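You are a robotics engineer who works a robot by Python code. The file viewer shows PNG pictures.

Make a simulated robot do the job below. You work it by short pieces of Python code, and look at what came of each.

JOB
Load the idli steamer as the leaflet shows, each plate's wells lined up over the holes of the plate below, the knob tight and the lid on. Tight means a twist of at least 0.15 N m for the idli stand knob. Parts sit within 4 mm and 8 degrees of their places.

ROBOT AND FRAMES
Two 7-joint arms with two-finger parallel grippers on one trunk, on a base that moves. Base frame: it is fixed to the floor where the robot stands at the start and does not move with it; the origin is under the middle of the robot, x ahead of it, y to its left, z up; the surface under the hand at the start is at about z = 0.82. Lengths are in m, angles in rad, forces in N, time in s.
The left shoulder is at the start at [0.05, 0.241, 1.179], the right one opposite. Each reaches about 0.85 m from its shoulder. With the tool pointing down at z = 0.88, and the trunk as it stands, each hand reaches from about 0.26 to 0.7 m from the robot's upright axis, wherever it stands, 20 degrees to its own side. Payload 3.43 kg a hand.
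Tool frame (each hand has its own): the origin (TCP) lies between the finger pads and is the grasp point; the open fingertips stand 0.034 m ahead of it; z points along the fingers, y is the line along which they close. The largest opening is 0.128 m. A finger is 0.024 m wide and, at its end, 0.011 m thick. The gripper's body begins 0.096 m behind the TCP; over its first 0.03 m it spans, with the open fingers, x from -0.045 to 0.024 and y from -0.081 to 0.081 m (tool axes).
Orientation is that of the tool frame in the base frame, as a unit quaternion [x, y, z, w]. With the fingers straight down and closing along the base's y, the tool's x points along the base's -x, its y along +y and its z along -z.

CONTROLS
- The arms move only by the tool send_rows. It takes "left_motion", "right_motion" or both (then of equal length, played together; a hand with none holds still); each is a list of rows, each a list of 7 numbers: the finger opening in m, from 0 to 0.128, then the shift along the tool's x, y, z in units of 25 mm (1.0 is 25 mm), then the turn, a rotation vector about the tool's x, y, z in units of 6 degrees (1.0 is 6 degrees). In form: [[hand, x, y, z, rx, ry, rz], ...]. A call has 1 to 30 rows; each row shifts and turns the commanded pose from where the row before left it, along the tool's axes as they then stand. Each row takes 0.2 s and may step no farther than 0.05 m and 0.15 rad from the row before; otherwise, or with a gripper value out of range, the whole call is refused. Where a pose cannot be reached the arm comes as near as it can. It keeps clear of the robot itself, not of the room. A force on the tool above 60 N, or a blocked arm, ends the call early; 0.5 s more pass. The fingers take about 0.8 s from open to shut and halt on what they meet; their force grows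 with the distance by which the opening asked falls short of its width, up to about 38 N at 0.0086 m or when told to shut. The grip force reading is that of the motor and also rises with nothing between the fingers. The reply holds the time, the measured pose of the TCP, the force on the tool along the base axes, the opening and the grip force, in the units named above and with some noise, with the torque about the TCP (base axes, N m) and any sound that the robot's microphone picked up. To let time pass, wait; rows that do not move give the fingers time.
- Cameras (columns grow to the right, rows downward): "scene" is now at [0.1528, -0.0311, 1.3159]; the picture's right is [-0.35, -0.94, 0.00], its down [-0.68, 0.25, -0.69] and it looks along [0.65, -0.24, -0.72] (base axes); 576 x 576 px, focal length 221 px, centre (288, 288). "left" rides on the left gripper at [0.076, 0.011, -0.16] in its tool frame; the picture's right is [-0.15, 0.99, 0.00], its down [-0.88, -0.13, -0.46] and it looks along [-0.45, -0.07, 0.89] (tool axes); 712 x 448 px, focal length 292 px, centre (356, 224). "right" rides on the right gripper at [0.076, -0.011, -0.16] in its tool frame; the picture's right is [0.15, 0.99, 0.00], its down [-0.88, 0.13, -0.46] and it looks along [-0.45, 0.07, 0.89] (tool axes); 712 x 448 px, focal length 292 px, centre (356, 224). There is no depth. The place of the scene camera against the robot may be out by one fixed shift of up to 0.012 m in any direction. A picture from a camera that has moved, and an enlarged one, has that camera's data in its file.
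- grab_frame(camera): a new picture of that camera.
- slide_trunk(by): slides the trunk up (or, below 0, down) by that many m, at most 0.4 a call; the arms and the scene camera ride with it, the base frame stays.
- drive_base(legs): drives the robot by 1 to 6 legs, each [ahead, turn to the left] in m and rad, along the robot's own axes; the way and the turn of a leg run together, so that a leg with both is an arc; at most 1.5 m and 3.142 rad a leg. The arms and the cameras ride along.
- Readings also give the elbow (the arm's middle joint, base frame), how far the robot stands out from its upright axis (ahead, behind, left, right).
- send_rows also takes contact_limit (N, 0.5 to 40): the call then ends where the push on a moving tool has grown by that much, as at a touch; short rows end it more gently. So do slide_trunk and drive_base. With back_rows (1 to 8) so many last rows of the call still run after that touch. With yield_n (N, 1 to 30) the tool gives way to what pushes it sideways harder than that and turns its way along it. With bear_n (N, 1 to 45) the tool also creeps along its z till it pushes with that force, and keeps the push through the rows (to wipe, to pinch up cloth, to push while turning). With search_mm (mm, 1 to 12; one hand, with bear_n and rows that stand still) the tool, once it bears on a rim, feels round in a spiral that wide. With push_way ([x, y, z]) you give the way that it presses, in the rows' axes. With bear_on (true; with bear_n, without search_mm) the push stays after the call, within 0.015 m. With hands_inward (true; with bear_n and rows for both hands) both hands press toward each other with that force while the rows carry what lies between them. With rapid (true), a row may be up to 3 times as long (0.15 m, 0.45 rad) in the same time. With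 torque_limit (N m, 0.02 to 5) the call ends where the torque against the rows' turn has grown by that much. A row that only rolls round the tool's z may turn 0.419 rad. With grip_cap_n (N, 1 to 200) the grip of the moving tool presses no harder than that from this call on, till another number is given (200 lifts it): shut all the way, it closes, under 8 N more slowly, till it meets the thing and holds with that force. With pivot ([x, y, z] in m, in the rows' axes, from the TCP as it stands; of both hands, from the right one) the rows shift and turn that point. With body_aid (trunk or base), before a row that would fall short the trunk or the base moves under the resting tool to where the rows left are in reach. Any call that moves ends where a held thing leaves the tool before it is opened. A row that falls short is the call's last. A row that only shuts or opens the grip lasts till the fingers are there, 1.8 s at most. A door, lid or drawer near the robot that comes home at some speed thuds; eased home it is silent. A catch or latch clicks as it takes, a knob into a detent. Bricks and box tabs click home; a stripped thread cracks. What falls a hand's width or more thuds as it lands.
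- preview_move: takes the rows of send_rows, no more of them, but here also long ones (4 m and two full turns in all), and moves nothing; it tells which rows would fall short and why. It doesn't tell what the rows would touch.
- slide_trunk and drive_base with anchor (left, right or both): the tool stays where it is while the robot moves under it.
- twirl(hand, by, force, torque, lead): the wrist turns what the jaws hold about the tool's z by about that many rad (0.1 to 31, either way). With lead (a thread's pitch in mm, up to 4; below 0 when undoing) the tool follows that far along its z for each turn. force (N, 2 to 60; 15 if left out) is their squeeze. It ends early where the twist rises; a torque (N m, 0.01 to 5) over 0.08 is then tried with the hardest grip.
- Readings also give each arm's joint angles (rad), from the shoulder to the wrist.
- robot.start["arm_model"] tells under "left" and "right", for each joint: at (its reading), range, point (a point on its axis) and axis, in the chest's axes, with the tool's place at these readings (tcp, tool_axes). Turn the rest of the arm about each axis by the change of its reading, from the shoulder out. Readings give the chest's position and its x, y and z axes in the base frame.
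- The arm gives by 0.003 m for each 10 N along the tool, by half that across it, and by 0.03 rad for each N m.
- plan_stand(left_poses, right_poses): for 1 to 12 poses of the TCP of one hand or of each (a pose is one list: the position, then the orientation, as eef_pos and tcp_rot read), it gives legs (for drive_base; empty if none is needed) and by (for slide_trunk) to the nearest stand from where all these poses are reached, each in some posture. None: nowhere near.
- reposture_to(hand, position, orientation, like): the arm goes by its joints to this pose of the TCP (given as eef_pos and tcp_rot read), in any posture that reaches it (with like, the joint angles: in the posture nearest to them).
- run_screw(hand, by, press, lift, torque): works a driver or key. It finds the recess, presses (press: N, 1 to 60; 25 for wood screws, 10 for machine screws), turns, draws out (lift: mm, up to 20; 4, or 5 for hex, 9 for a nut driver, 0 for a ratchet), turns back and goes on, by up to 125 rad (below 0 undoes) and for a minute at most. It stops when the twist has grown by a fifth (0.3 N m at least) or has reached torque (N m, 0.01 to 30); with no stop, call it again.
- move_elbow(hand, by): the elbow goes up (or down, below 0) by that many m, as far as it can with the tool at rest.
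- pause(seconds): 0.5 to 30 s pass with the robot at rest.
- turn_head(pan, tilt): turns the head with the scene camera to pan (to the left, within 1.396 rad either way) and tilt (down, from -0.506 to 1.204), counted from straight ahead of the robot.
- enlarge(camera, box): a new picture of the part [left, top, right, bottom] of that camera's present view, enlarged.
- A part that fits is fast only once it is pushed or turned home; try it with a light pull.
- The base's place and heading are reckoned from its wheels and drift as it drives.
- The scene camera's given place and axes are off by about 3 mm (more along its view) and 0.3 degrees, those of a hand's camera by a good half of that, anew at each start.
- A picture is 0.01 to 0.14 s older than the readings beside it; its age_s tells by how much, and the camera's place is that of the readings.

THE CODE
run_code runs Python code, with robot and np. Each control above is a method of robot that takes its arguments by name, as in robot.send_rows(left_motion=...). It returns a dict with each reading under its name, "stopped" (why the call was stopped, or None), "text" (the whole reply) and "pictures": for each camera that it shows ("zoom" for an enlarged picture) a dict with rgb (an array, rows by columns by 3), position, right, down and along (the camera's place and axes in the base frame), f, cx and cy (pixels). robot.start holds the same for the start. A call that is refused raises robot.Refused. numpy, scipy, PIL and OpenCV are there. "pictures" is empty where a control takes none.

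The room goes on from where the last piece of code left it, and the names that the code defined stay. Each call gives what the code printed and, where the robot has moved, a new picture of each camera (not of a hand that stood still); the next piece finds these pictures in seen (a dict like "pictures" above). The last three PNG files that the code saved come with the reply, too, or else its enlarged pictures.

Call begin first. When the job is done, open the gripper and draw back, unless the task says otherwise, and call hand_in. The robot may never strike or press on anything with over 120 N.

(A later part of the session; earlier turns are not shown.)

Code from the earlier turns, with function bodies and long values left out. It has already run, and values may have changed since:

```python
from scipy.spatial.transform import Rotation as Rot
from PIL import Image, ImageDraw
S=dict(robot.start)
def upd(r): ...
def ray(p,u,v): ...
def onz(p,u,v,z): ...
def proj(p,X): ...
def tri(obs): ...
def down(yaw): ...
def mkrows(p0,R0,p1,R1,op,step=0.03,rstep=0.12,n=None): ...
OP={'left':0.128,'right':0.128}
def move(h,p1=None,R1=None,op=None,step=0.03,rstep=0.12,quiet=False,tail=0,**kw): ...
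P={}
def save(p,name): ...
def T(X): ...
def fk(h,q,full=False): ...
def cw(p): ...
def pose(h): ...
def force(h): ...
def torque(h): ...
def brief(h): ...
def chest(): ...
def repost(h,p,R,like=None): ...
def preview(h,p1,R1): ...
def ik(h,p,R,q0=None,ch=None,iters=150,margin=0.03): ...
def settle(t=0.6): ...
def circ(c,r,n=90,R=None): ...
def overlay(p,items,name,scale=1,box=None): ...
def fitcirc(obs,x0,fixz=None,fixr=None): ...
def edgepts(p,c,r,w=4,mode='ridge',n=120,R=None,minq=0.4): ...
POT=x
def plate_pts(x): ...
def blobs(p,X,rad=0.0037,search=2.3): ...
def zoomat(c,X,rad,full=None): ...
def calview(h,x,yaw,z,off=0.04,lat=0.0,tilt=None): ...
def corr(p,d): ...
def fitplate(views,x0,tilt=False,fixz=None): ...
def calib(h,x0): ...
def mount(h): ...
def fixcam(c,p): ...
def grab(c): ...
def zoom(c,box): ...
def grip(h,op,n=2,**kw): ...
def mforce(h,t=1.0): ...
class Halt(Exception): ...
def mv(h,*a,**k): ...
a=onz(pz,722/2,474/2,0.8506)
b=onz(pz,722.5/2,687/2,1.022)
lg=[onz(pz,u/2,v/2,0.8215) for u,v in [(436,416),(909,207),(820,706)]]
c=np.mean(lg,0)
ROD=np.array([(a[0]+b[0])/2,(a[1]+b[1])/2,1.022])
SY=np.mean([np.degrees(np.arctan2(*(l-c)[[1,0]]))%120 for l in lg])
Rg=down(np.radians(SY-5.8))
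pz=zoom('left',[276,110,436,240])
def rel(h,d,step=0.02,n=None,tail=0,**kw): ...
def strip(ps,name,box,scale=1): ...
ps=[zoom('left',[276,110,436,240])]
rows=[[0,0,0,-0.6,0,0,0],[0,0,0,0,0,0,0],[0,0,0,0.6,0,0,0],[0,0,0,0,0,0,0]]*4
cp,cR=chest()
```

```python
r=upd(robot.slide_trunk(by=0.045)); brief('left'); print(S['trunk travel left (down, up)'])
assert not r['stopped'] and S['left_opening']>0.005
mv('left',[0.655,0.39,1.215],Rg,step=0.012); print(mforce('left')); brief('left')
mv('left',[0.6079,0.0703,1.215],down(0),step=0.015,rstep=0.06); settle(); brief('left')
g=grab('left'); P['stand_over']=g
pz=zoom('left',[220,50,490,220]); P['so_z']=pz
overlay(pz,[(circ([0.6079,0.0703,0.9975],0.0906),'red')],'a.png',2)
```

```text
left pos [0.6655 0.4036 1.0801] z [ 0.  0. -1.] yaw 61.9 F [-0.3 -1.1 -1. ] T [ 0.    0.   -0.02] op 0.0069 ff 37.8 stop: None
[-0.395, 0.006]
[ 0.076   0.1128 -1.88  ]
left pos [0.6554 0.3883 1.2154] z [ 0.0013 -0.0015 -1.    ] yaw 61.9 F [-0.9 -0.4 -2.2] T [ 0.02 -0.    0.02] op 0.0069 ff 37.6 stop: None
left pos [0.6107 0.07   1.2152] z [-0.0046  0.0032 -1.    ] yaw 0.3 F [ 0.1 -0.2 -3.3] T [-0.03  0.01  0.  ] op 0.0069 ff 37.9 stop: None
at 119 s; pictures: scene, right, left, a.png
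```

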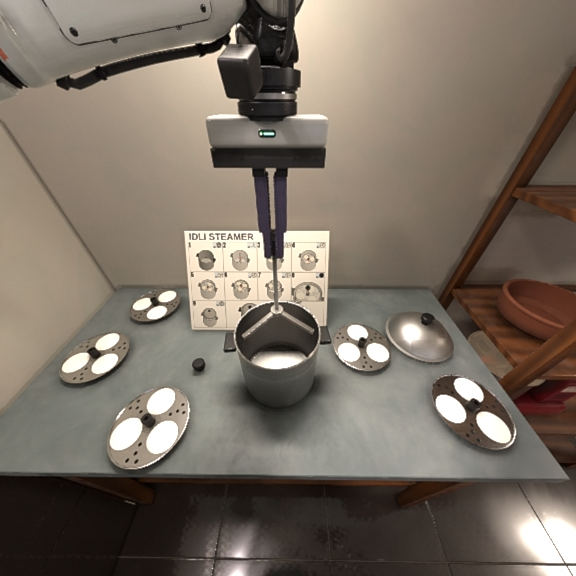

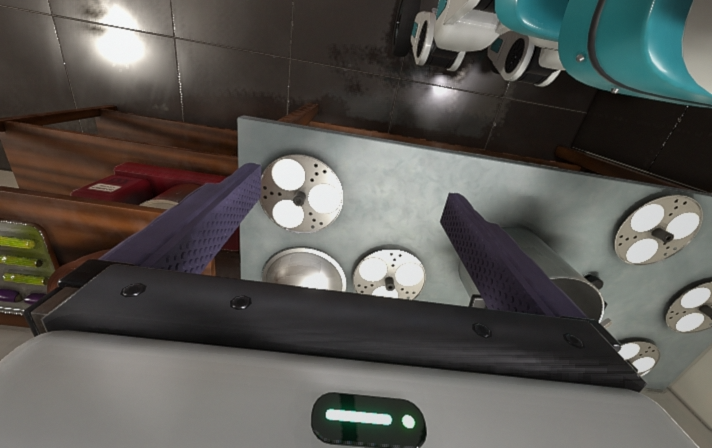

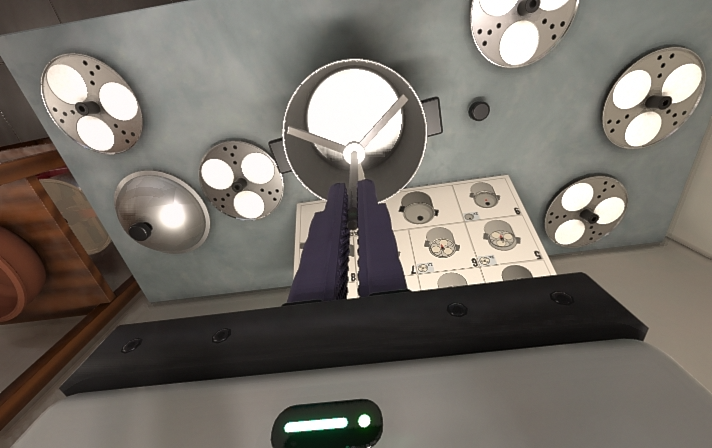

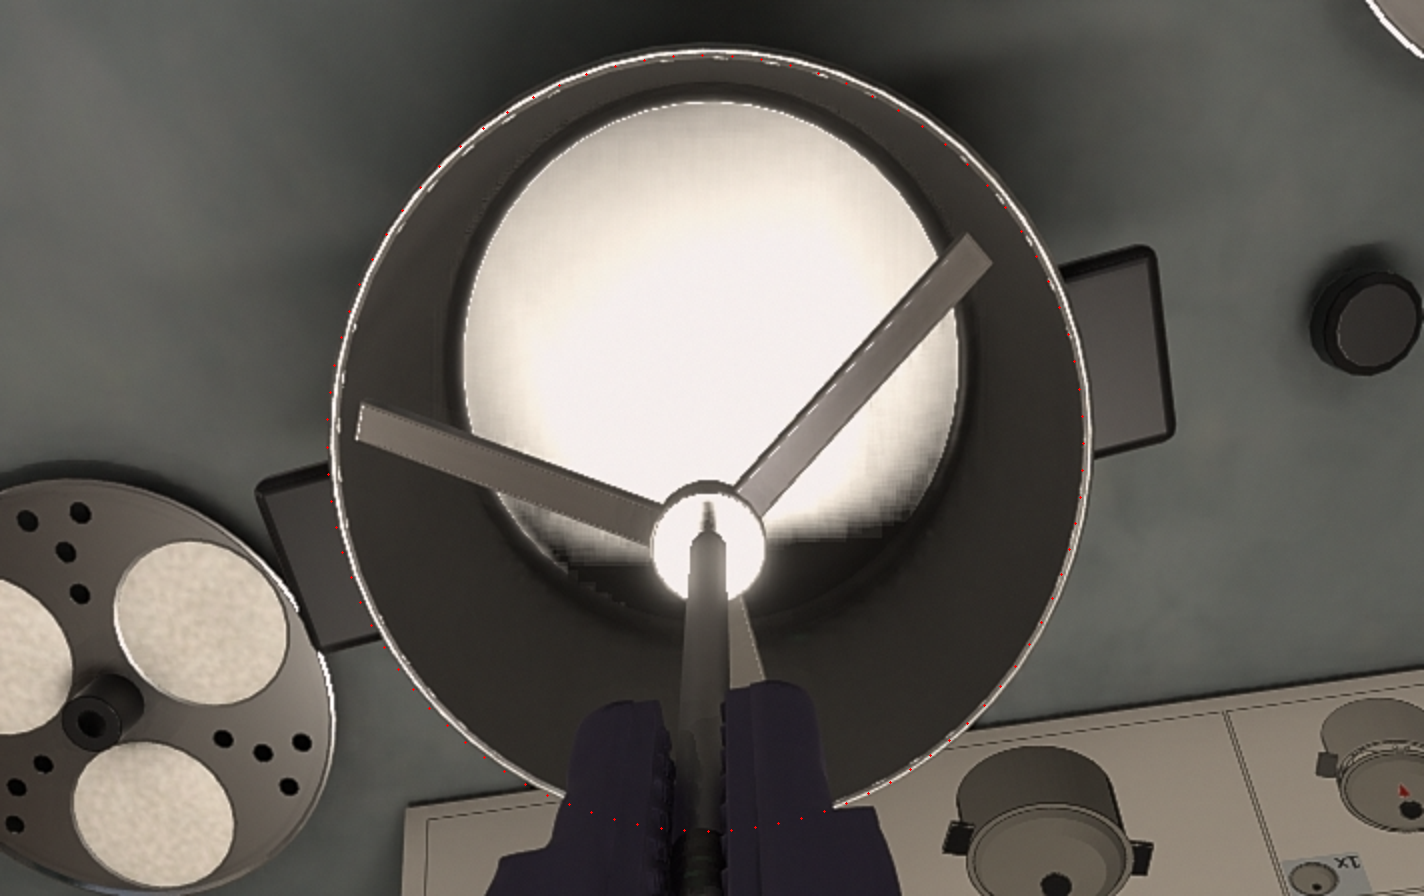

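```python
pz=P['so_z']; t=pz['intool']
HUBT=onz(t,708/2,547/2,0.1584); print('hub in tool',HUBT)
def potfit(p,x0=None,fixz=None):
    x=np.array(x0 if x0 is not None else POT)
    w=0.003*p['f']/np.linalg.norm(x[:3]-p['position'])
    for it in range(2):
        x,e=fitcirc([(p,edgepts(p,x[:3],x[3],w=w))],x,fixr=0.0906,fixz=fixz)
    return x,e
POT=np.array([0.6079,0.0703,0.9975,0.0906])
x,e=potfit(pz); print(x,e)
q,R=pz['tool']; hub=q+R.apply(HUBT); print('hub',hub,'tcp',q)
d=np.r_[x[:2]-hub[:2],0]; print(d)
p,R=pose('left')
mv('left',p+d,down(0),step=0.01)
rel('left',[0,0,-0.17],step=0.01,contact_limit=3); settle(); brief('left')
pz=zoom('left',[156,0,556,252]); P['so2']=pz
q,R=pz['tool']; hub=q+R.apply(HUBT); print('hub',hub,'tcp',q, potfit(pz), potfit(grab('left')))
overlay(pz,[(circ(POT[:3],0.0906),'red'),(circ(hub,0.012,24),'red'),(circ([POT[0],POT[1],0.821],0.085),'cyan')],'a.png',2)
```

```text
hub in tool [ 0.0008 -0.0001  0.1584]
[0.6073 0.0718 0.9971 0.0906] 3.378691115080157e-05
hub [0.6088 0.0708 1.0567] tcp [0.6102 0.0704 1.2151]
[-0.0015  0.001   0.    ]
left pos [0.6081 0.0713 1.0445] z [-0.0027  0.0036 -1.    ] yaw -0.4 F [ 0.2 -0.9 -2. ] T [ 0.   -0.01  0.  ] op 0.0069 ff 38.4 stop: None
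hub [0.6072 0.0713 0.8861] tcp [0.6085 0.0709 1.0445] (array([0.6082, 0.0716, 0.9969, 0.0906]), np.float64(3.770758038314226e-05)) (array([0.6082, 0.0716, 0.9965, 0.0906]), np.float64(7.712078268801159e-05))
at 128 s; pictures: scene, left, a.png
```

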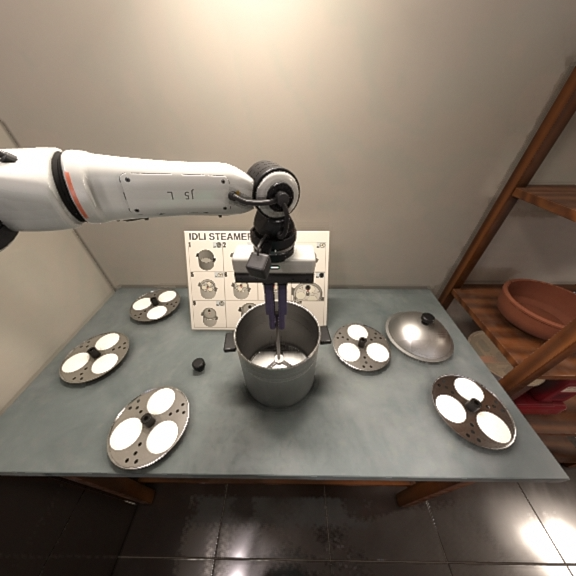

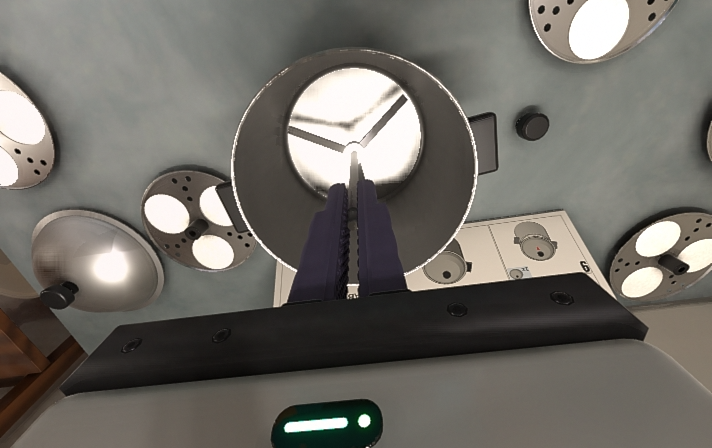

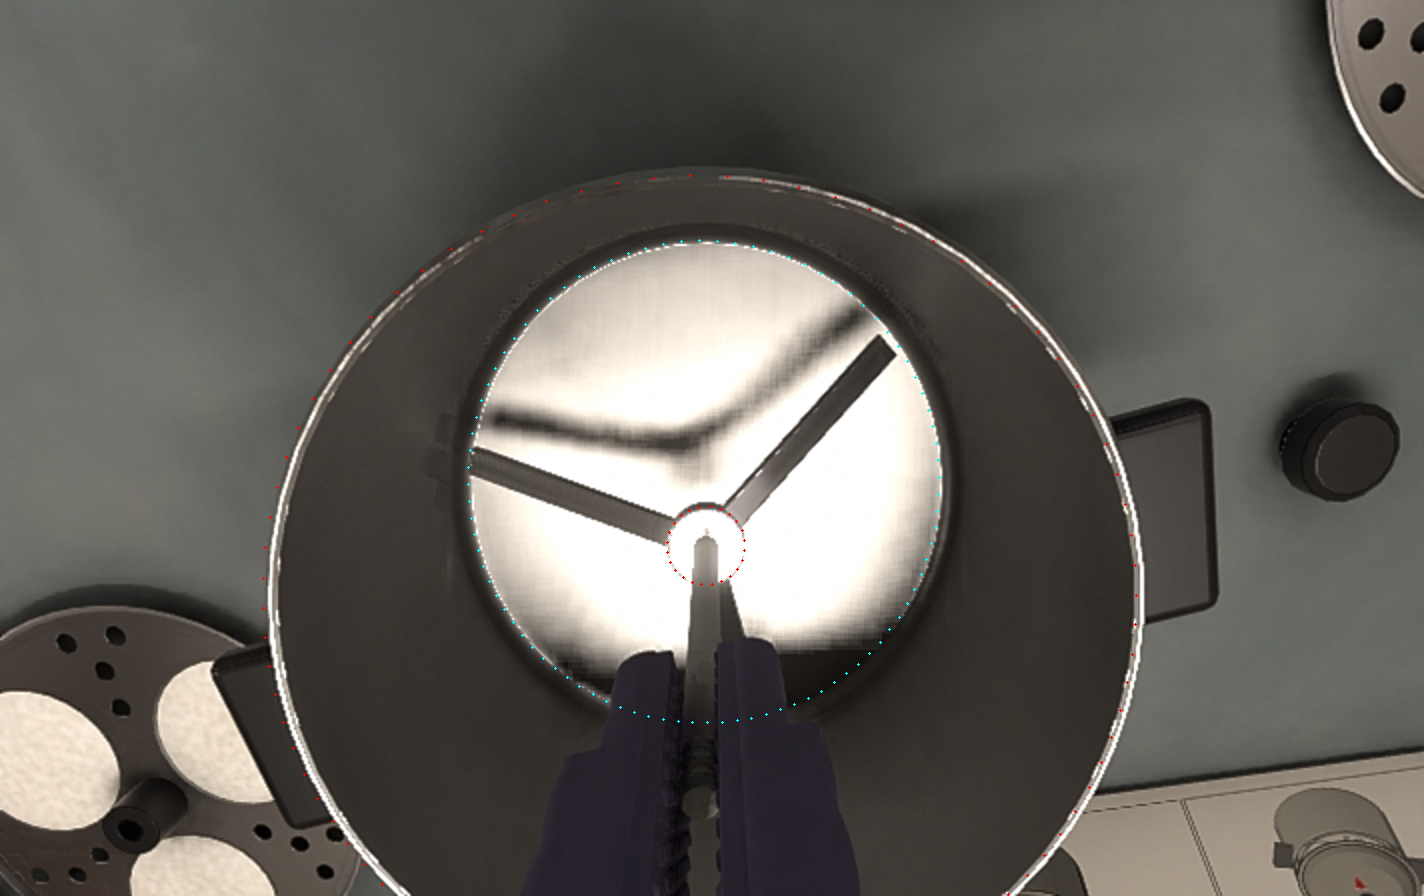

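```python
p,R=pose('left')
mv('left',p+[0.0005,0.0003,-0.022],down(0),step=0.005,contact_limit=3); settle(); brief('left')
p,R=pose('left')
r=move('left',p+[0,0,-0.016],R,step=0.001,contact_limit=2.5); print(mforce('left')); brief('left')
pz=zoom('left',[156,0,556,252]); q,R=pz['tool']; hub=q+R.apply(HUBT); print('hub',hub,'tcp',q, potfit(pz))
overlay(pz,[(circ(hub,0.012,24),'red')],'a.png',2)
```

```text
left pos [0.6093 0.0715 1.0226] z [-0.0043  0.0013 -1.    ] yaw 0.1 F [ 0.8  0.4 -1.4] T [-0.01  0.01  0.02] op 0.0069 ff 38.0 stop: None
left pos [0.6078 0.0712 1.014 ] z [-0.0043  0.0013 -1.    ] yaw 0.2 F [-0.2  0.7 -3.1] T [-0.02  0.    0.02] op 0.0069 ff 38.2 stop: stopped in row 13 (left hand): the force on the tool changed by as much as was asked; the commanded pose now lies on the row's line, as far along as the tool got
[ 0.2871  0.03   -2.37  ]
left pos [0.6079 0.0712 1.0141] z [-0.0043  0.0013 -1.    ] yaw 0.1 F [ 0.8 -1.  -1.4] T [-0.03  0.02  0.02] op 0.0069 ff 38.1 stop: None
hub [0.6066 0.071  0.8558] tcp [0.6081 0.0709 1.0142] (array([0.6066, 0.0713, 0.997 , 0.0906]), np.float64(3.585371979887564e-05))
at 134 s; pictures: scene, left, a.png
```

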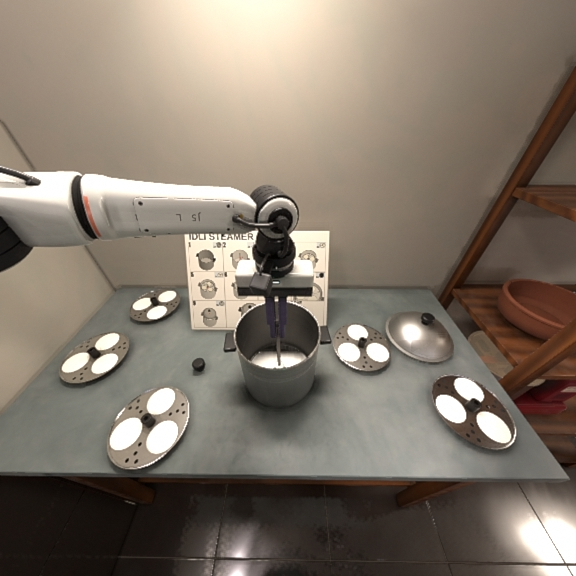

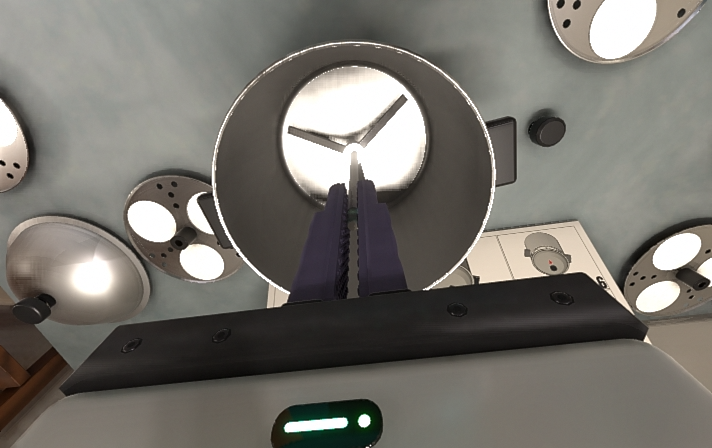

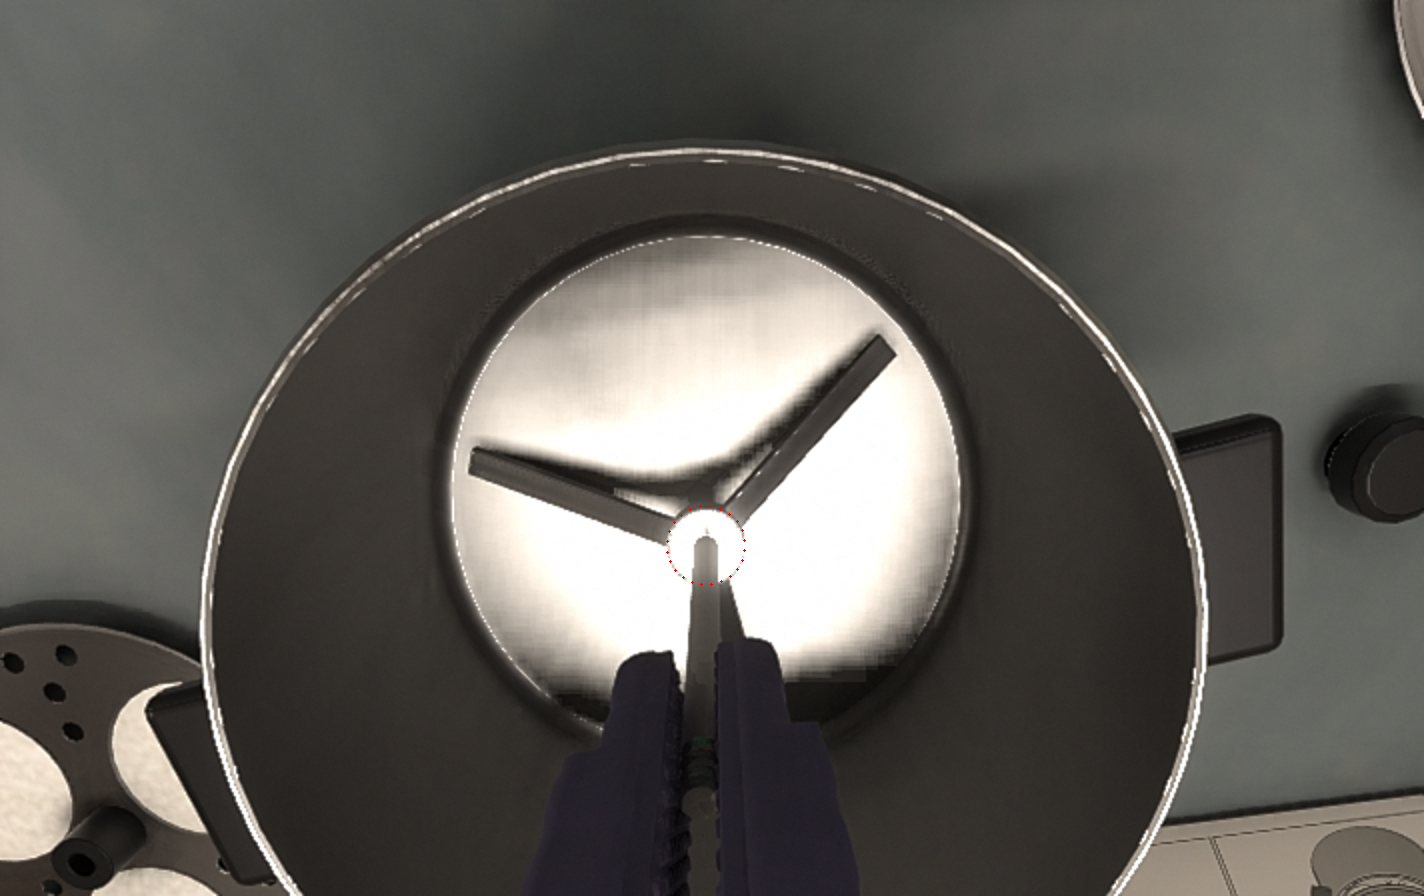

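```python
def nudge(h,d,**kw):
    p,R=pose(h); s=R.inv().apply(np.array(d,float))/0.025
    return upd(robot.send_rows(**{h+'_motion':[[OP[h],*map(float,s),0,0,0]]},**kw))
for i in range(6):
    nudge('left',[0,0,-0.0008]); f=mforce('left'); print(pose('left')[0],f)
    if f[2]>-0.3: break
```

```text
[0.6072 0.0712 1.0137] [ 0.2922  0.0744 -0.31  ]
[0.6072 0.0713 1.0137] [-0.2829  0.3972  2.42  ]
at 136 s; pictures: scene
```

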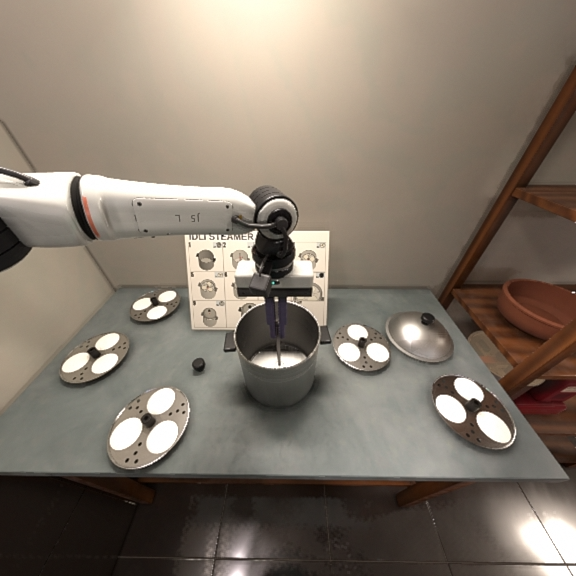

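```python
nudge('left',[0,0,0.0006])
grip('left',0.05,n=2)
rel('left',[0,0,0.07],step=0.015); settle(); brief('left')
pz=zoom('left',[186,20,526,234]); P['sp1']=pz; x,e=potfit(pz); print(x)
overlay(pz,[(circ(x[:3],0.0906),'red'),(circ([x[0],x[1],0.855],0.012,24),'red'),(circ([x[0],x[1],1.0265],0.004,12),'red')],'a.png',2)
```

```text
left pos [0.6072 0.0713 1.0138] z [ 0.0004 -0.002  -1.    ] yaw 0.2 F [ 0.6 -0.6  0.7] T [-0.01 -0.01  0.02] op 0.0495 ff 0.1 stop: None
left pos [0.6068 0.0718 1.0837] z [ 0.  0. -1.] yaw 0.2 F [ 0.6 -0.4  0. ] T [0.01 0.   0.  ] op 0.0495 ff 0.0 stop: None
[0.6069 0.072  0.9973 0.0906]
at 140 s; pictures: scene, left, a.png
```

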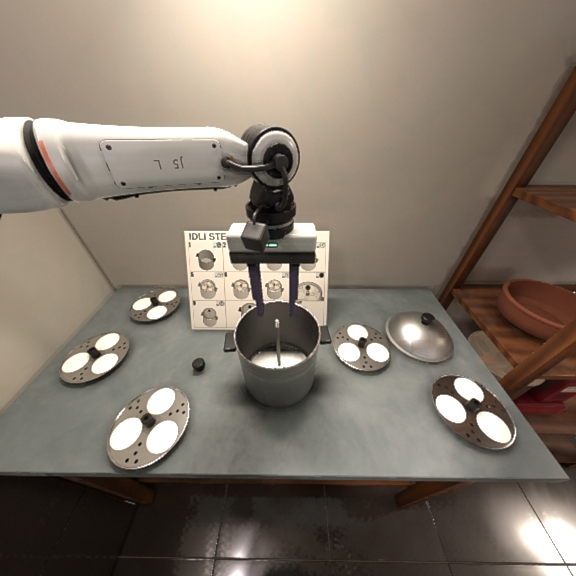

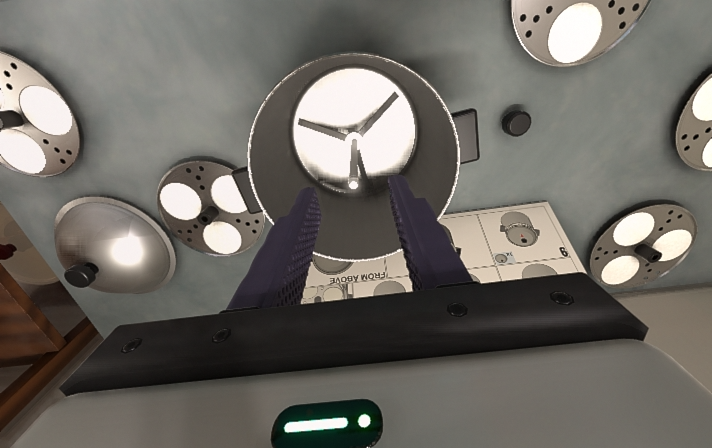

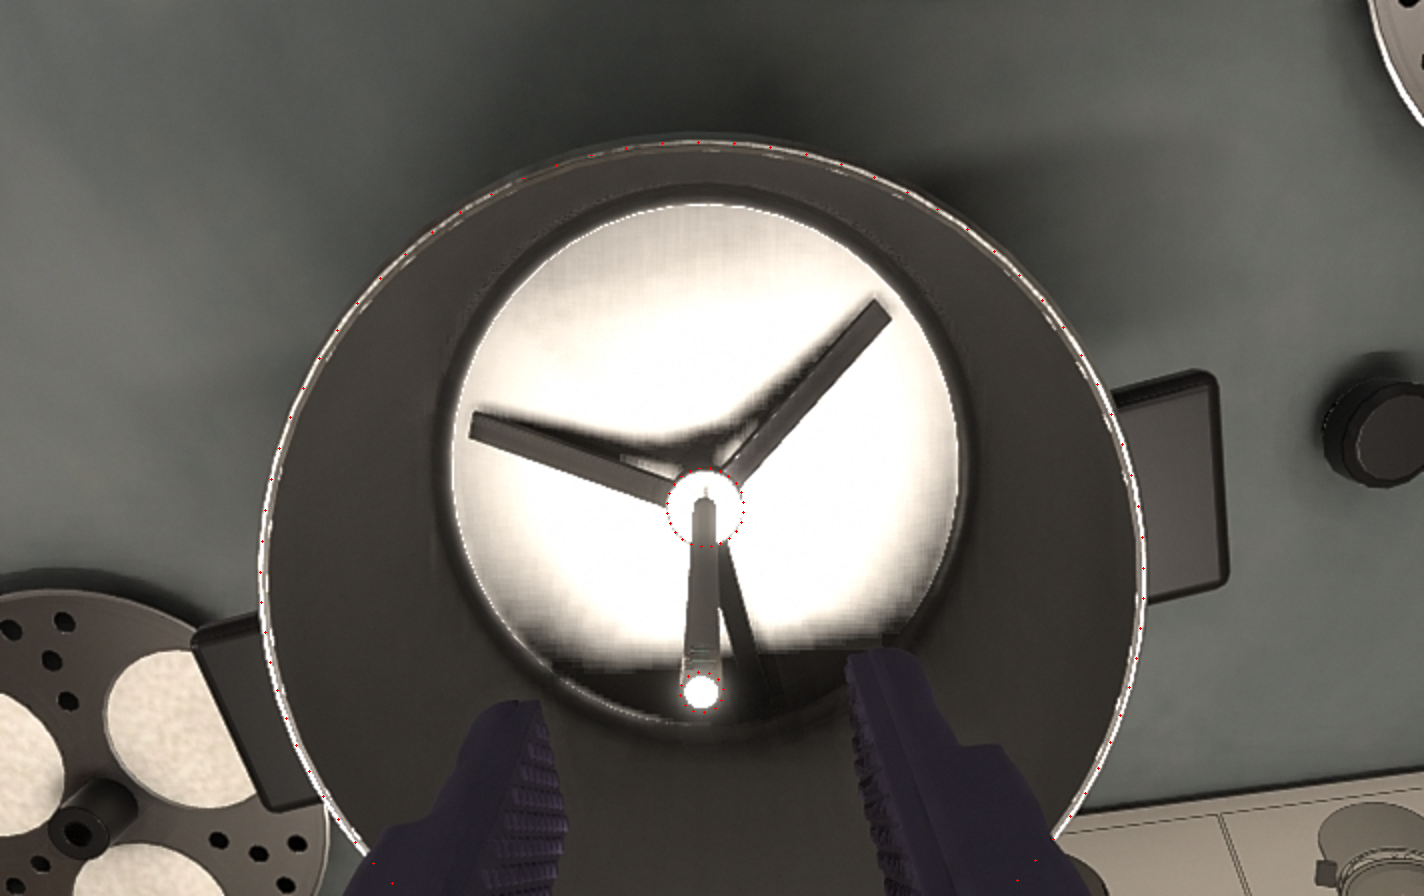

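```python
pz=P['sp1']
lg=[onz(pz,u/2,v/2,0.826) for u,v in [(474,426),(881,309)]]
c=onz(pz,705/2,508/2,0.855);print(c,onz(pz,701/2,692/2,1.0265),[np.degrees(np.arctan2(*(l-c)[[1,0]]))%120 for l in lg])
POT=np.array([0.6074,0.0715,0.9973,0.0906])
t=grab('left')['intool']
for u,v in [(118,325),(583,272),(350,298)]: print('rail',onz(t,u,v,-0.096))
for u,v in [(314,187),(390,177)]: print('tip',onz(t,u,v,0.034))
def Rt(yaw,tilt): return down(np.radians(yaw))*Rot.from_euler('y',np.radians(tilt))
def grasp_pose(hubtop,yaw,tilt,depth):
    # hub axis passes through tool point (0,0,0.026); fingertip centre lies 'depth' below the hub top
    R=Rt(yaw,tilt); G=np.array(hubtop)-[0,0,depth-0.008*np.cos(np.radians(tilt))]
    return G-R.apply([0,0,0.026]),R
for yw in (60,90,120,150):
  print('yaw',yw)
  for ht,y2 in [([0.48,0.347,0.8585],yw-9.5),([0.48,0.347,1.085],yw-9.5),([0.6074,0.0715,1.085],yw),([0.6074,0.0715,0.886],yw)]:
    q,e,el=ik('left',*grasp_pose(ht,y2,15,0.012));print(q,'%.4f'%e,el)
```

```text
[0.6068 0.0719 0.855 ] [0.6068 0.0719 1.0265] [np.float64(6.538184813686684), np.float64(6.885606675934184)]
rail [ 0.0205 -0.0671 -0.096 ]
rail [ 0.0203  0.0662 -0.096 ]
rail [ 0.0206  0.003  -0.096 ]
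tip [ 0.0111 -0.0264  0.034 ]
tip [0.0105 0.0269 0.034 ]
yaw 60
[ 1.6705  1.1904 -2.0824  1.9267 -1.4024  1.167  -1.6308] 0.0000 [0.3072 0.5704 1.2276]
[ 2.097   1.2269 -1.8312  1.936  -1.0583  1.7224 -1.5216] 0.0000 [0.2843 0.5742 1.2815]
[ 1.9314  0.3215 -1.7685  1.3483 -0.9851  1.4568 -1.1233] 0.0000 [0.4597 0.3697 1.3266]
[ 1.6056  0.3042 -1.918   1.3709 -1.2147  1.1305 -1.1535] 0.0001 [0.4788 0.3654 1.228 ]
yaw 90
[ 1.7084  1.3049 -2.1327  2.0244 -1.4786  1.0421 -1.1179] 0.0000 [0.2738 0.5834 1.2271]
[ 2.1708  1.3391 -1.8677  2.0343 -1.0938  1.6331 -1.0157] 0.0002 [0.2529 0.5859 1.2702]
[ 2.0152  0.395  -1.8413  1.5317 -1.0251  1.2775 -0.5368] 0.0001 [0.4445 0.3917 1.3457]
[ 1.6786  0.3617 -2.007   1.5534 -1.3195  0.9429 -0.4996] 0.0000 [0.4728 0.3832 1.2478]
yaw 120
[ 1.7532  1.3941 -2.1984  2.1489 -1.6657  0.9466 -0.497 ] 0.0001 [0.2468 0.5908 1.2255]
[ 2.2614  1.4254 -1.9102  2.1588 -1.1778  1.5685 -0.4591] 0.0000 [0.2287 0.5924 1.2597]
[ 2.1262  0.3937 -1.9371  1.6676 -1.0929  1.1468  0.0876] 0.0002 [0.4303 0.3917 1.373 ]
[ 1.7704  0.3373 -2.1151  1.6888 -1.4917  0.8259  0.2476] 0.0001 [0.4716 0.3769 1.2733]
yaw 150
[ 1.7743  1.4194 -2.2513  2.2693 -1.9332  0.9333  0.2309] 0.0001 [0.2388 0.5926 1.2245]
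[ 2.3524  1.4511 -1.9593  2.28   -1.2851  1.5464  0.1476] 0.0000 [0.2201 0.5939 1.2579]
[ 2.2345  0.3119 -2.0282  1.7241 -1.1367  1.0976  0.7105] 0.0000 [0.4195 0.368  1.4025]
[ 1.8319  0.2486 -2.1772  1.7455 -1.6388  0.8452  0.9871] 0.0000 [0.4746 0.3508 1.2919]
at 140 s; pictures: none, as the robot has not moved
```

```python
def see_plate(h,x,tilt=False,name=None,rad=0.085):
    c=np.array([x[0],x[1],x[2]-0.0248])
    pz=zoomat(h,c,rad); x=np.array(x,float)
    for it,s in enumerate((3.2,2.3,2.3)):
        d=blobs(pz,plate_pts(x),search=s)
        if len(d)<4:
            save(pz,'a.png'); raise Halt('few holes %d'%len(d))
        x,e=fitplate([(pz,d)],x,tilt and it>0)
        if it>0:
            r=np.linalg.norm(proj(pz,plate_pts(x)[list(d)])-np.array(list(d.values())),axis=1)*np.linalg.norm(c-pz['position'])/pz['f']*1000
            d={k:v for (k,v),rr in zip(d.items(),r) if rr<0.5}
            if len(d)>=4: x,e=fitplate([(pz,d)],x,tilt)
    print('plate',x[:3],'yaw %.2f'%np.degrees(x[3]),'tilt',np.degrees(x[4:]),'n',len(d),'rms %.2f'%e)
    if name:
        Rp=Rot.from_rotvec([x[4],x[5],0]) if len(x)>4 else Rot.identity()
        overlay(pz,[(plate_pts(x),'red'),(circ(x[:3],0.0102,24,Rp),'red'),(circ(x[:3]+Rp.apply([0,0,-0.023]),0.0804,90,Rp),'cyan')],name)
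    return x,pz,d
def shift_to(h,pz,p1,R1,**kw):
    # move by the difference between the target and the tool pose belonging to picture pz
    q,R=pz['tool']; p0,R0=pose(h)
    return mv(h,p0+(np.array(p1)-q),R1,**kw)
PL1=np.array([0.4800,0.3478,0.8582,np.radians(-3.73)])
YAW0=6.3
YP=90-(YAW0+3.73)
p,R=grasp_pose(PL1[:3],YP,15,0.013)
mv('left',[0.6068,0.0718,1.11],down(0),op=0.045)
mv('left',[0.52,0.35,1.11],R)
mv('left',p+[0,0,0.06],R); settle(); brief('left')
x,pz,d=see_plate('left',PL1,name='a.png')
```

```text
left pos [0.4792 0.3546 0.9404] z [-0.0507 -0.2507 -0.9667] yaw 79.6 F [ 0.2  0.5 -0.5] T [-0.01  0.02 -0.03] op 0.0447 ff 0.1 stop: None
plate [0.4799 0.3478 0.8581] yaw -3.76 tilt [] n 11 rms 0.06
at 146 s; pictures: scene, left, a.png
```

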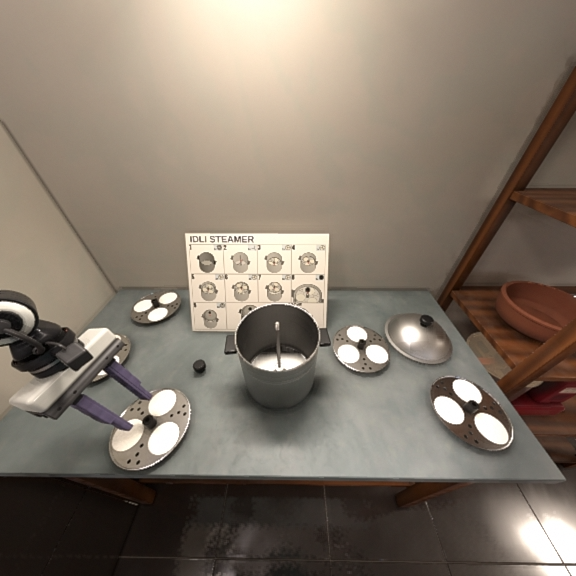

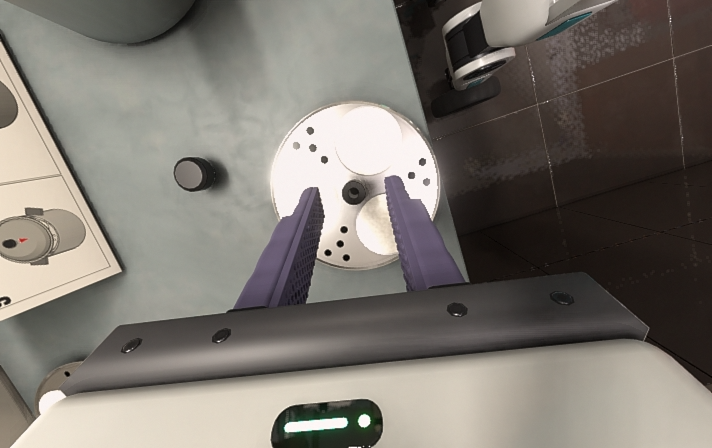

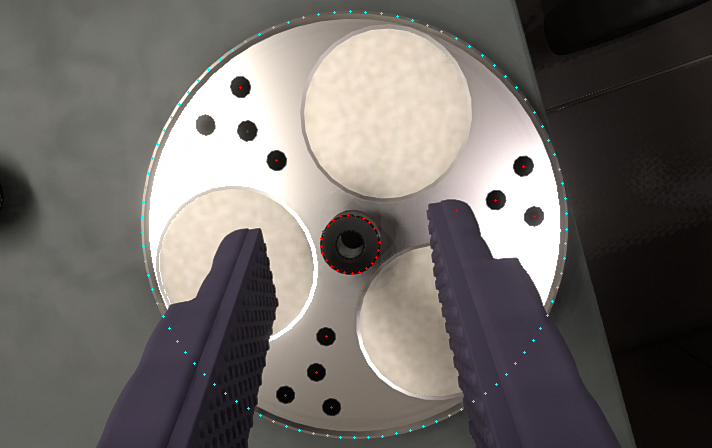

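```python
p,R=grasp_pose(x[:3],YP,15,0.013)
shift_to('left',pz,p+[0,0,0.012],R,step=0.012); settle()
x,pz,d=see_plate('left',x)
p,R=grasp_pose(x[:3],YP,15,0.013)
shift_to('left',pz,p,R,step=0.004,contact_limit=4); settle()
x,pz,d=see_plate('left',x)
q,Rq=pz['tool']; print('hub top in tool',Rq.inv().apply(x[:3]-q))
grip('left',0.0,n=3); print(mforce('left'))
rel('left',[0,0,0.008],step=0.004); print(mforce('left',1.5)); brief('left')
x2,pz,d=see_plate('left',x+[0,0,0.008,0],tilt=True,name='a.png')
q,Rq=pz['tool']; print('hub top in tool',Rq.inv().apply(x2[:3]-q))
```

```text
plate [0.4804 0.3481 0.8586] yaw -3.78 tilt [] n 11 rms 0.06
plate [0.4806 0.3486 0.8592] yaw -3.73 tilt [] n 11 rms 0.06
hub top in tool [ 0.0009 -0.0006  0.0212]
left pos [0.4811 0.3551 0.8794] z [-0.0404 -0.2583 -0.9652] yaw 80.2 F [0.4 0.8 1. ] T [-0.02  0.02  0.01] op 0.0204 ff 38.0 stop: None
[0.7817 0.3377 0.2   ]
[ 0.1324  0.0163 -1.97  ]
left pos [0.4797 0.3559 0.8869] z [-0.0388 -0.2595 -0.965 ] yaw 80.2 F [-0.  -0.2 -2.2] T [ 0.02 -0.02  0.  ] op 0.0204 ff 38.0 stop: None
plate [0.4789 0.3488 0.8667] yaw -3.71 tilt [-0.1992  0.1424] n 9 rms 0.04
hub top in tool [ 0.0008 -0.0001  0.0214]
at 155 s; pictures: scene, left, a.png
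```

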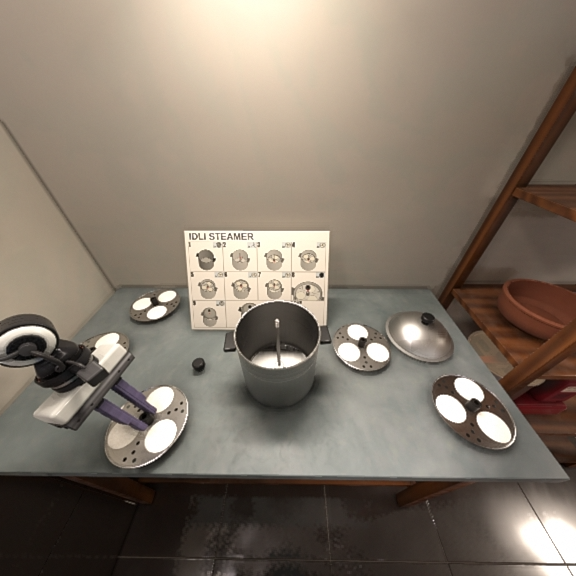

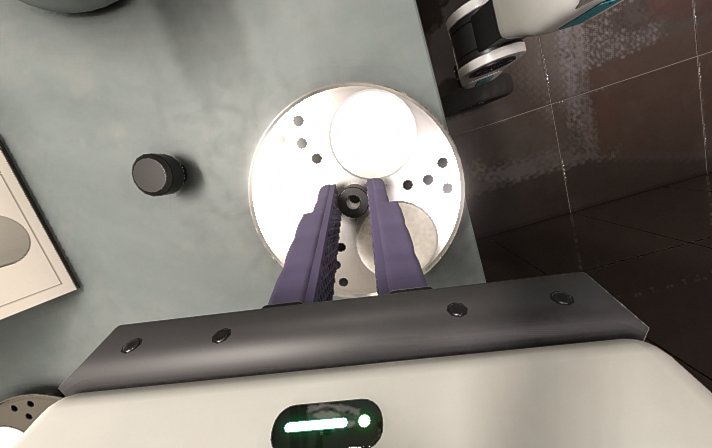

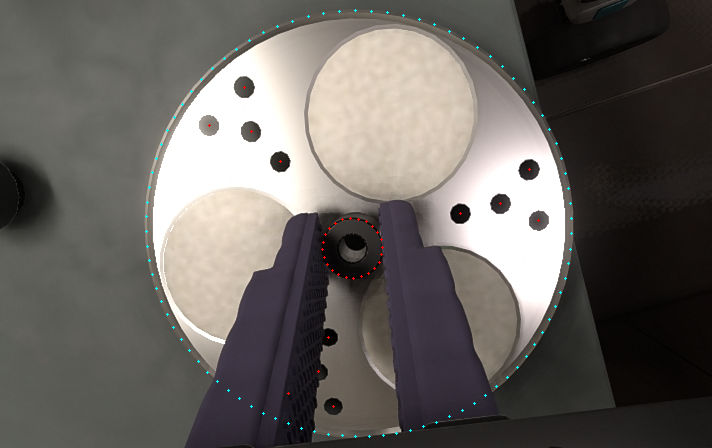

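```python
def inhand(x,pz):
    q,Rq=pz['tool']; Rp=Rot.from_euler('z',x[3])
    if len(x)>4: Rp=Rot.from_rotvec([x[4],x[5],0])*Rp
    return Rq.inv().apply(x[:3]-q),Rq.inv()*Rp
def tool_for(H,top,yaw):
    R=Rot.from_euler('z',np.radians(yaw))*H[1].inv(); return np.array(top)-R.apply(H[0]),R
def plate_now(h,H):
    p,R=pose(h); Rp=R*H[1]; ex=Rp.apply([1,0,0]); return np.r_[p+R.apply(H[0]),np.arctan2(ex[1],ex[0])]
def shake(h,n=3):
    for i in range(n):
        p,R=pose(h); s=R.inv().apply([0,0,0.012])/0.025; o=OP[h]
        rows=[[o,*map(float,s),0,0,0],[o,0,0,0,0,0,0],[o,*map(float,-s),0,0,0],[o,0,0,0,0,0,0]]
        r=upd(robot.send_rows(**{h+'_motion':rows*2}))
        if r['stopped']: brief(h); raise Halt(r['stopped'])
        break
H=inhand(x2,pz)
shake('left'); settle()
x2,pz,d=see_plate('left',plate_now('left',H),tilt=True); H2=inhand(x2,pz); print(H2[0]-H[0],np.degrees((H[1].inv()*H2[1]).as_rotvec()))
assert np.linalg.norm(H2[0]-H[0])<0.001
H=H2
mv('left',*tool_for(H,[0.49,0.34,1.09],np.degrees(x2[3])),step=0.015)
mv('left',*tool_for(H,[POT[0],POT[1],1.09],YAW0),step=0.015,rstep=0.06); settle(); brief('left')
x2,pz,d=see_plate('left',plate_now('left',H),tilt=True,name='a.png')
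pb=zoom('left',[300,168,406,235]); save(pb,'b.png')
```

```text
plate [0.4797 0.3486 0.8668] yaw -3.70 tilt [-0.1043  0.1297] n 9 rms 0.05
[0.0001 0.     0.0001] [ 0.0977 -0.0055  0.0157]
left pos [0.6053 0.0772 1.1095] z [ 0.0112 -0.2643 -0.9644] yaw 90.2 F [-0.6 -0.6 -2.1] T [ 0.03  0.03 -0.03] op 0.0201 ff 38.2 stop: None
plate [0.6061 0.0701 1.0891] yaw 6.28 tilt [ 0.0996 -0.4661] n 8 rms 0.09
at 165 s; pictures: scene, left, a.png, b.png
```

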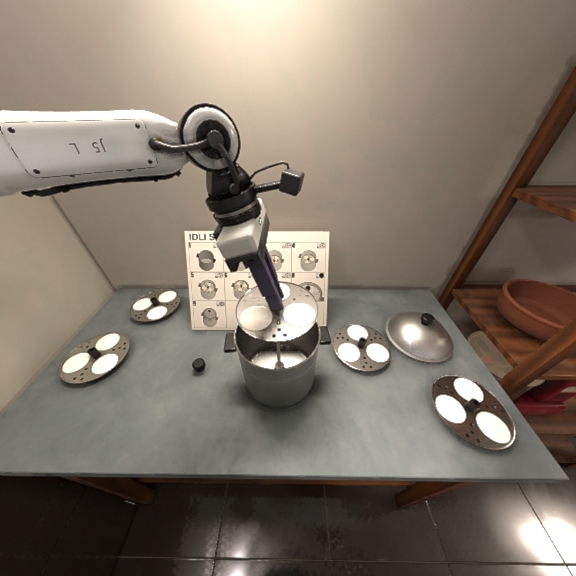

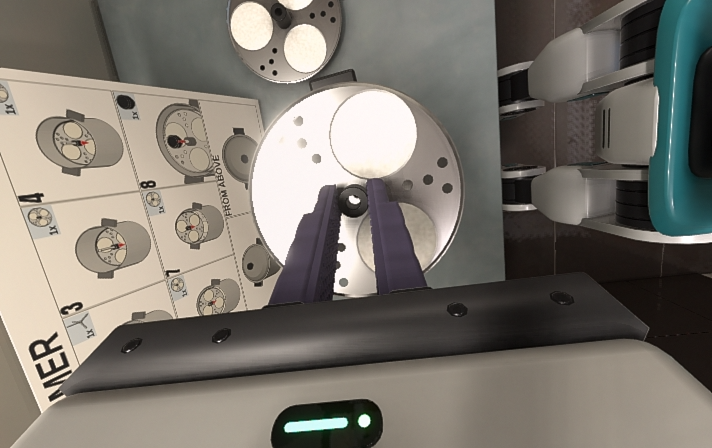

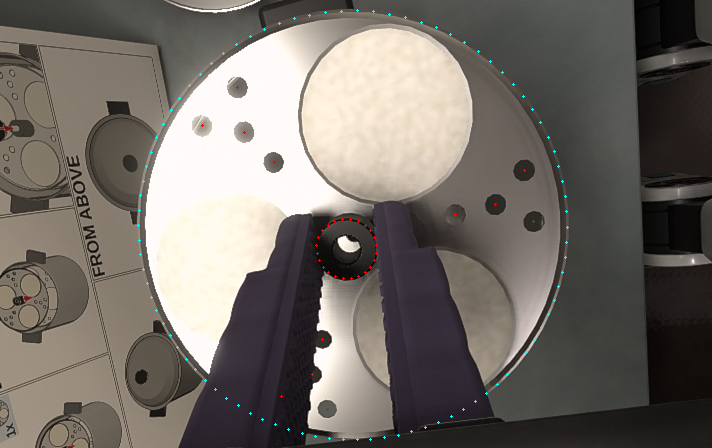

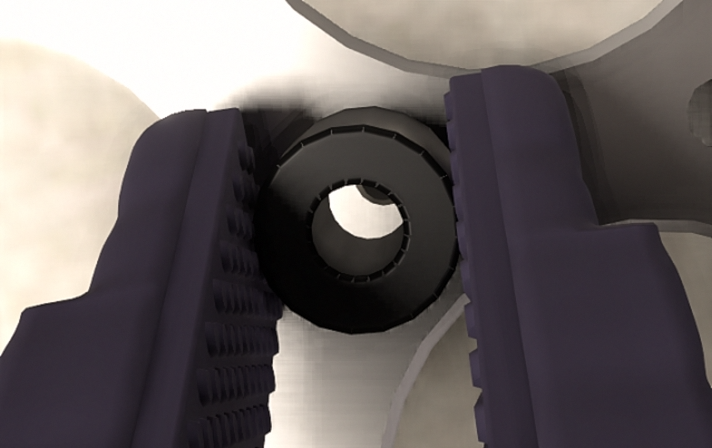

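```python
top=onz(pb,359,231,x2[2]); print('top',top,x2[:3])
for Lb in (0.026,0.028,0.03,0.032,0.034): print(Lb,proj(pb,top-[0,0,Lb]), 0.00455*pb['f']/np.linalg.norm(top-[0,0,Lb]-pb['position']))
rod=onz(pb,386,176,1.0245); print('rod',rod,'rod-top',rod-top)
overlay(pb,[(circ(top,0.00455,24),'red'),(circ(top-[0,0,0.031],0.00455,24),'lime'),(circ(rod,0.004,24),'cyan')],'a.png',4,box=(270,130,450,310))
```

```text
top [0.6061 0.0704 1.0891] [0.6061 0.0701 1.0891]
0.026 [372.1392 200.416 ] 39.943493227997074
0.028 [373.0261 198.3517] 39.59021296258723
0.03 [373.8976 196.3232] 39.24307716554666
0.032 [374.7541 194.3295] 38.90192820619267
0.034 [375.596  192.3699] 38.56661375570225
rod [0.6064 0.0717 1.0245] rod-top [ 0.0003  0.0013 -0.0646]
at 165 s; pictures: a.png
```

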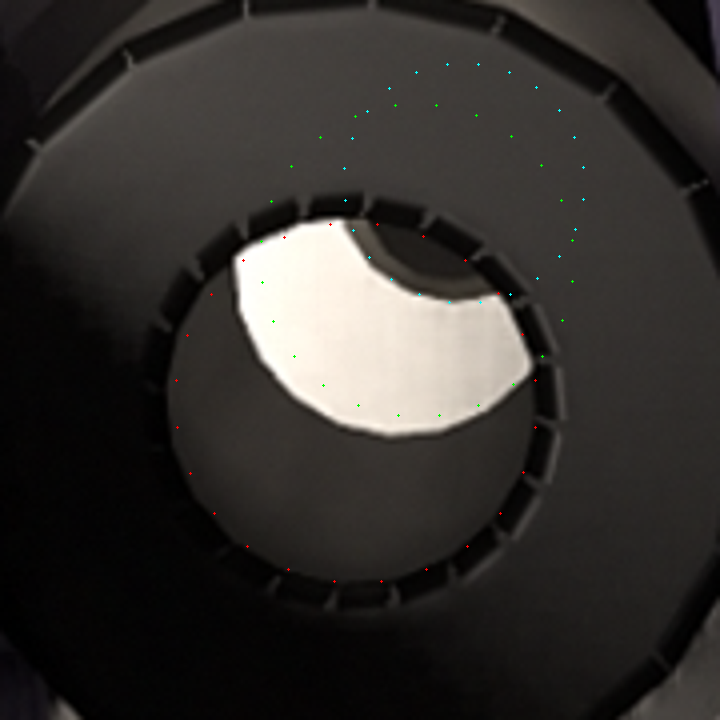

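```python
bot=onz(pb,369.3,198.8,x2[2]-0.028); rod=onz(pb,384.3,175,1.0245); print(bot,rod,rod-bot)
def bore_view(h,H,name='a.png',rod=None):
    g=grab(h); q,R=g['tool']; top=q+R.apply(H[0]); u,v=proj(g,top)
    pb=zoom(h,[round(u)-53,round(v)-33,round(u)+53,round(v)+34]); q,R=pb['tool']; top=q+R.apply(H[0]); ax=(R*H[1]).apply([0,0,1])
    u,v=proj(pb,top); box=(int(u)-90,int(v)-100,int(u)+90,int(v)+80)
    bot=top-0.028*ax
    it=[(circ(top,0.00455,24),'red'),(circ(bot,0.00455,24),'lime'),(circ([bot[0],bot[1],ZROD-0.002],0.004,24),'cyan')]
    g=np.asarray(pb['rgb'],float); p2=dict(pb); p2['rgb']=(255*(g/255)**0.6).astype(np.uint8)
    overlay(p2,it,name,4,box=box); pb['box']=box; pb['top']=top; pb['bot']=bot
    print('top',top,'axis',ax,'box',box,'pred top/bot/rod (x4 px)',[(proj(pb,X)-box[:2])*4 for X in (top,bot,[bot[0],bot[1],ZROD-0.002])])
    return pb
ZROD=1.0265
p1,R1=tool_for(H,[rod[0],rod[1],1.064],YAW0)
shift_to('left',pb,p1,R1,step=0.006,contact_limit=3); settle(1.0); brief('left')
pb=bore_view('left',H)
```

```text
[0.6065 0.0704 1.0611] [0.6066 0.0715 1.0245] [ 0.0001  0.0011 -0.0366]
left pos [0.6073 0.0776 1.085 ] z [ 0.0108 -0.2545 -0.967 ] yaw 90.1 F [ 0.5 -0.4 -2.2] T [-0.01  0.03  0.04] op 0.0201 ff 38.4 stop: None
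top [0.6075 0.0712 1.0644] axis [-0.0029 -0.0059  1.    ] box (267, 123, 447, 303) pred top/bot/rod (x4 px) [array([363.3167, 402.4528]), array([417.2212, 268.4695]), array([437.108 , 218.6475])]
at 168 s; pictures: scene, left, a.png
```

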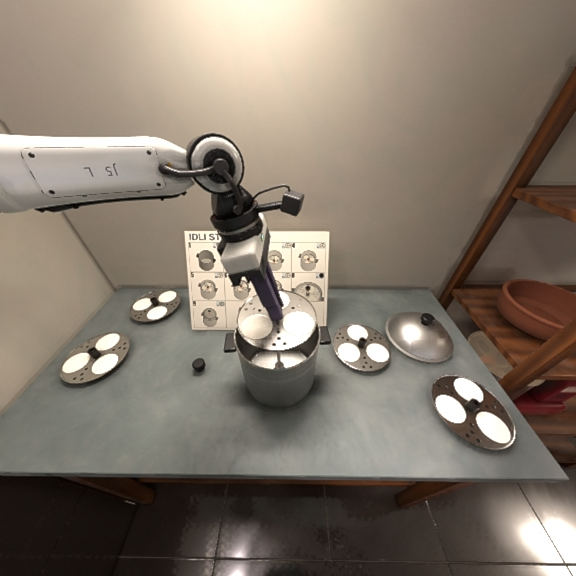

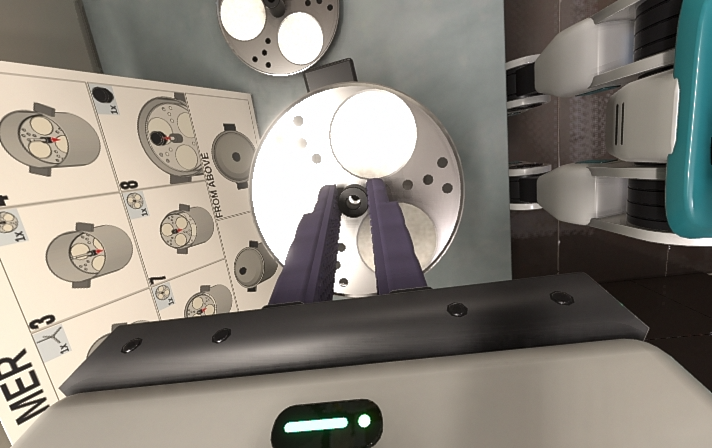

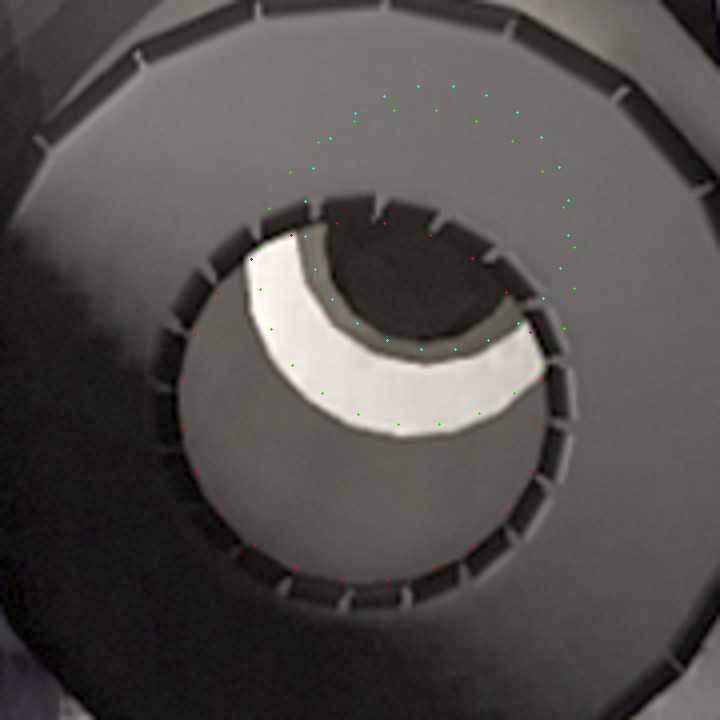

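```python
r=move('left',pose('left')[0]+[0,0,-0.022],step=0.002,contact_limit=3); print(mforce('left')); print(plate_now('left',H))
pb=bore_view('left',H)
```

```text
left pos [0.6053 0.077  1.0621] z [ 0.0108 -0.2545 -0.967 ] yaw 90.1 F [-0.3  0.3 -1.9] T [ 0.02 -0.02  0.01] op 0.0201 ff 38.2 stop: None
[ 0.182  -0.0615 -1.85  ]
[0.6056 0.0707 1.0417 0.1081]
top [0.6058 0.0709 1.0416] axis [-0.0033 -0.0053  1.    ] box (268, 123, 448, 303) pred top/bot/rod (x4 px) [array([360.1049, 401.6717]), array([414.004 , 267.8876]), array([393.6478, 318.2245])]
at 172 s; pictures: scene, left, a.png
```

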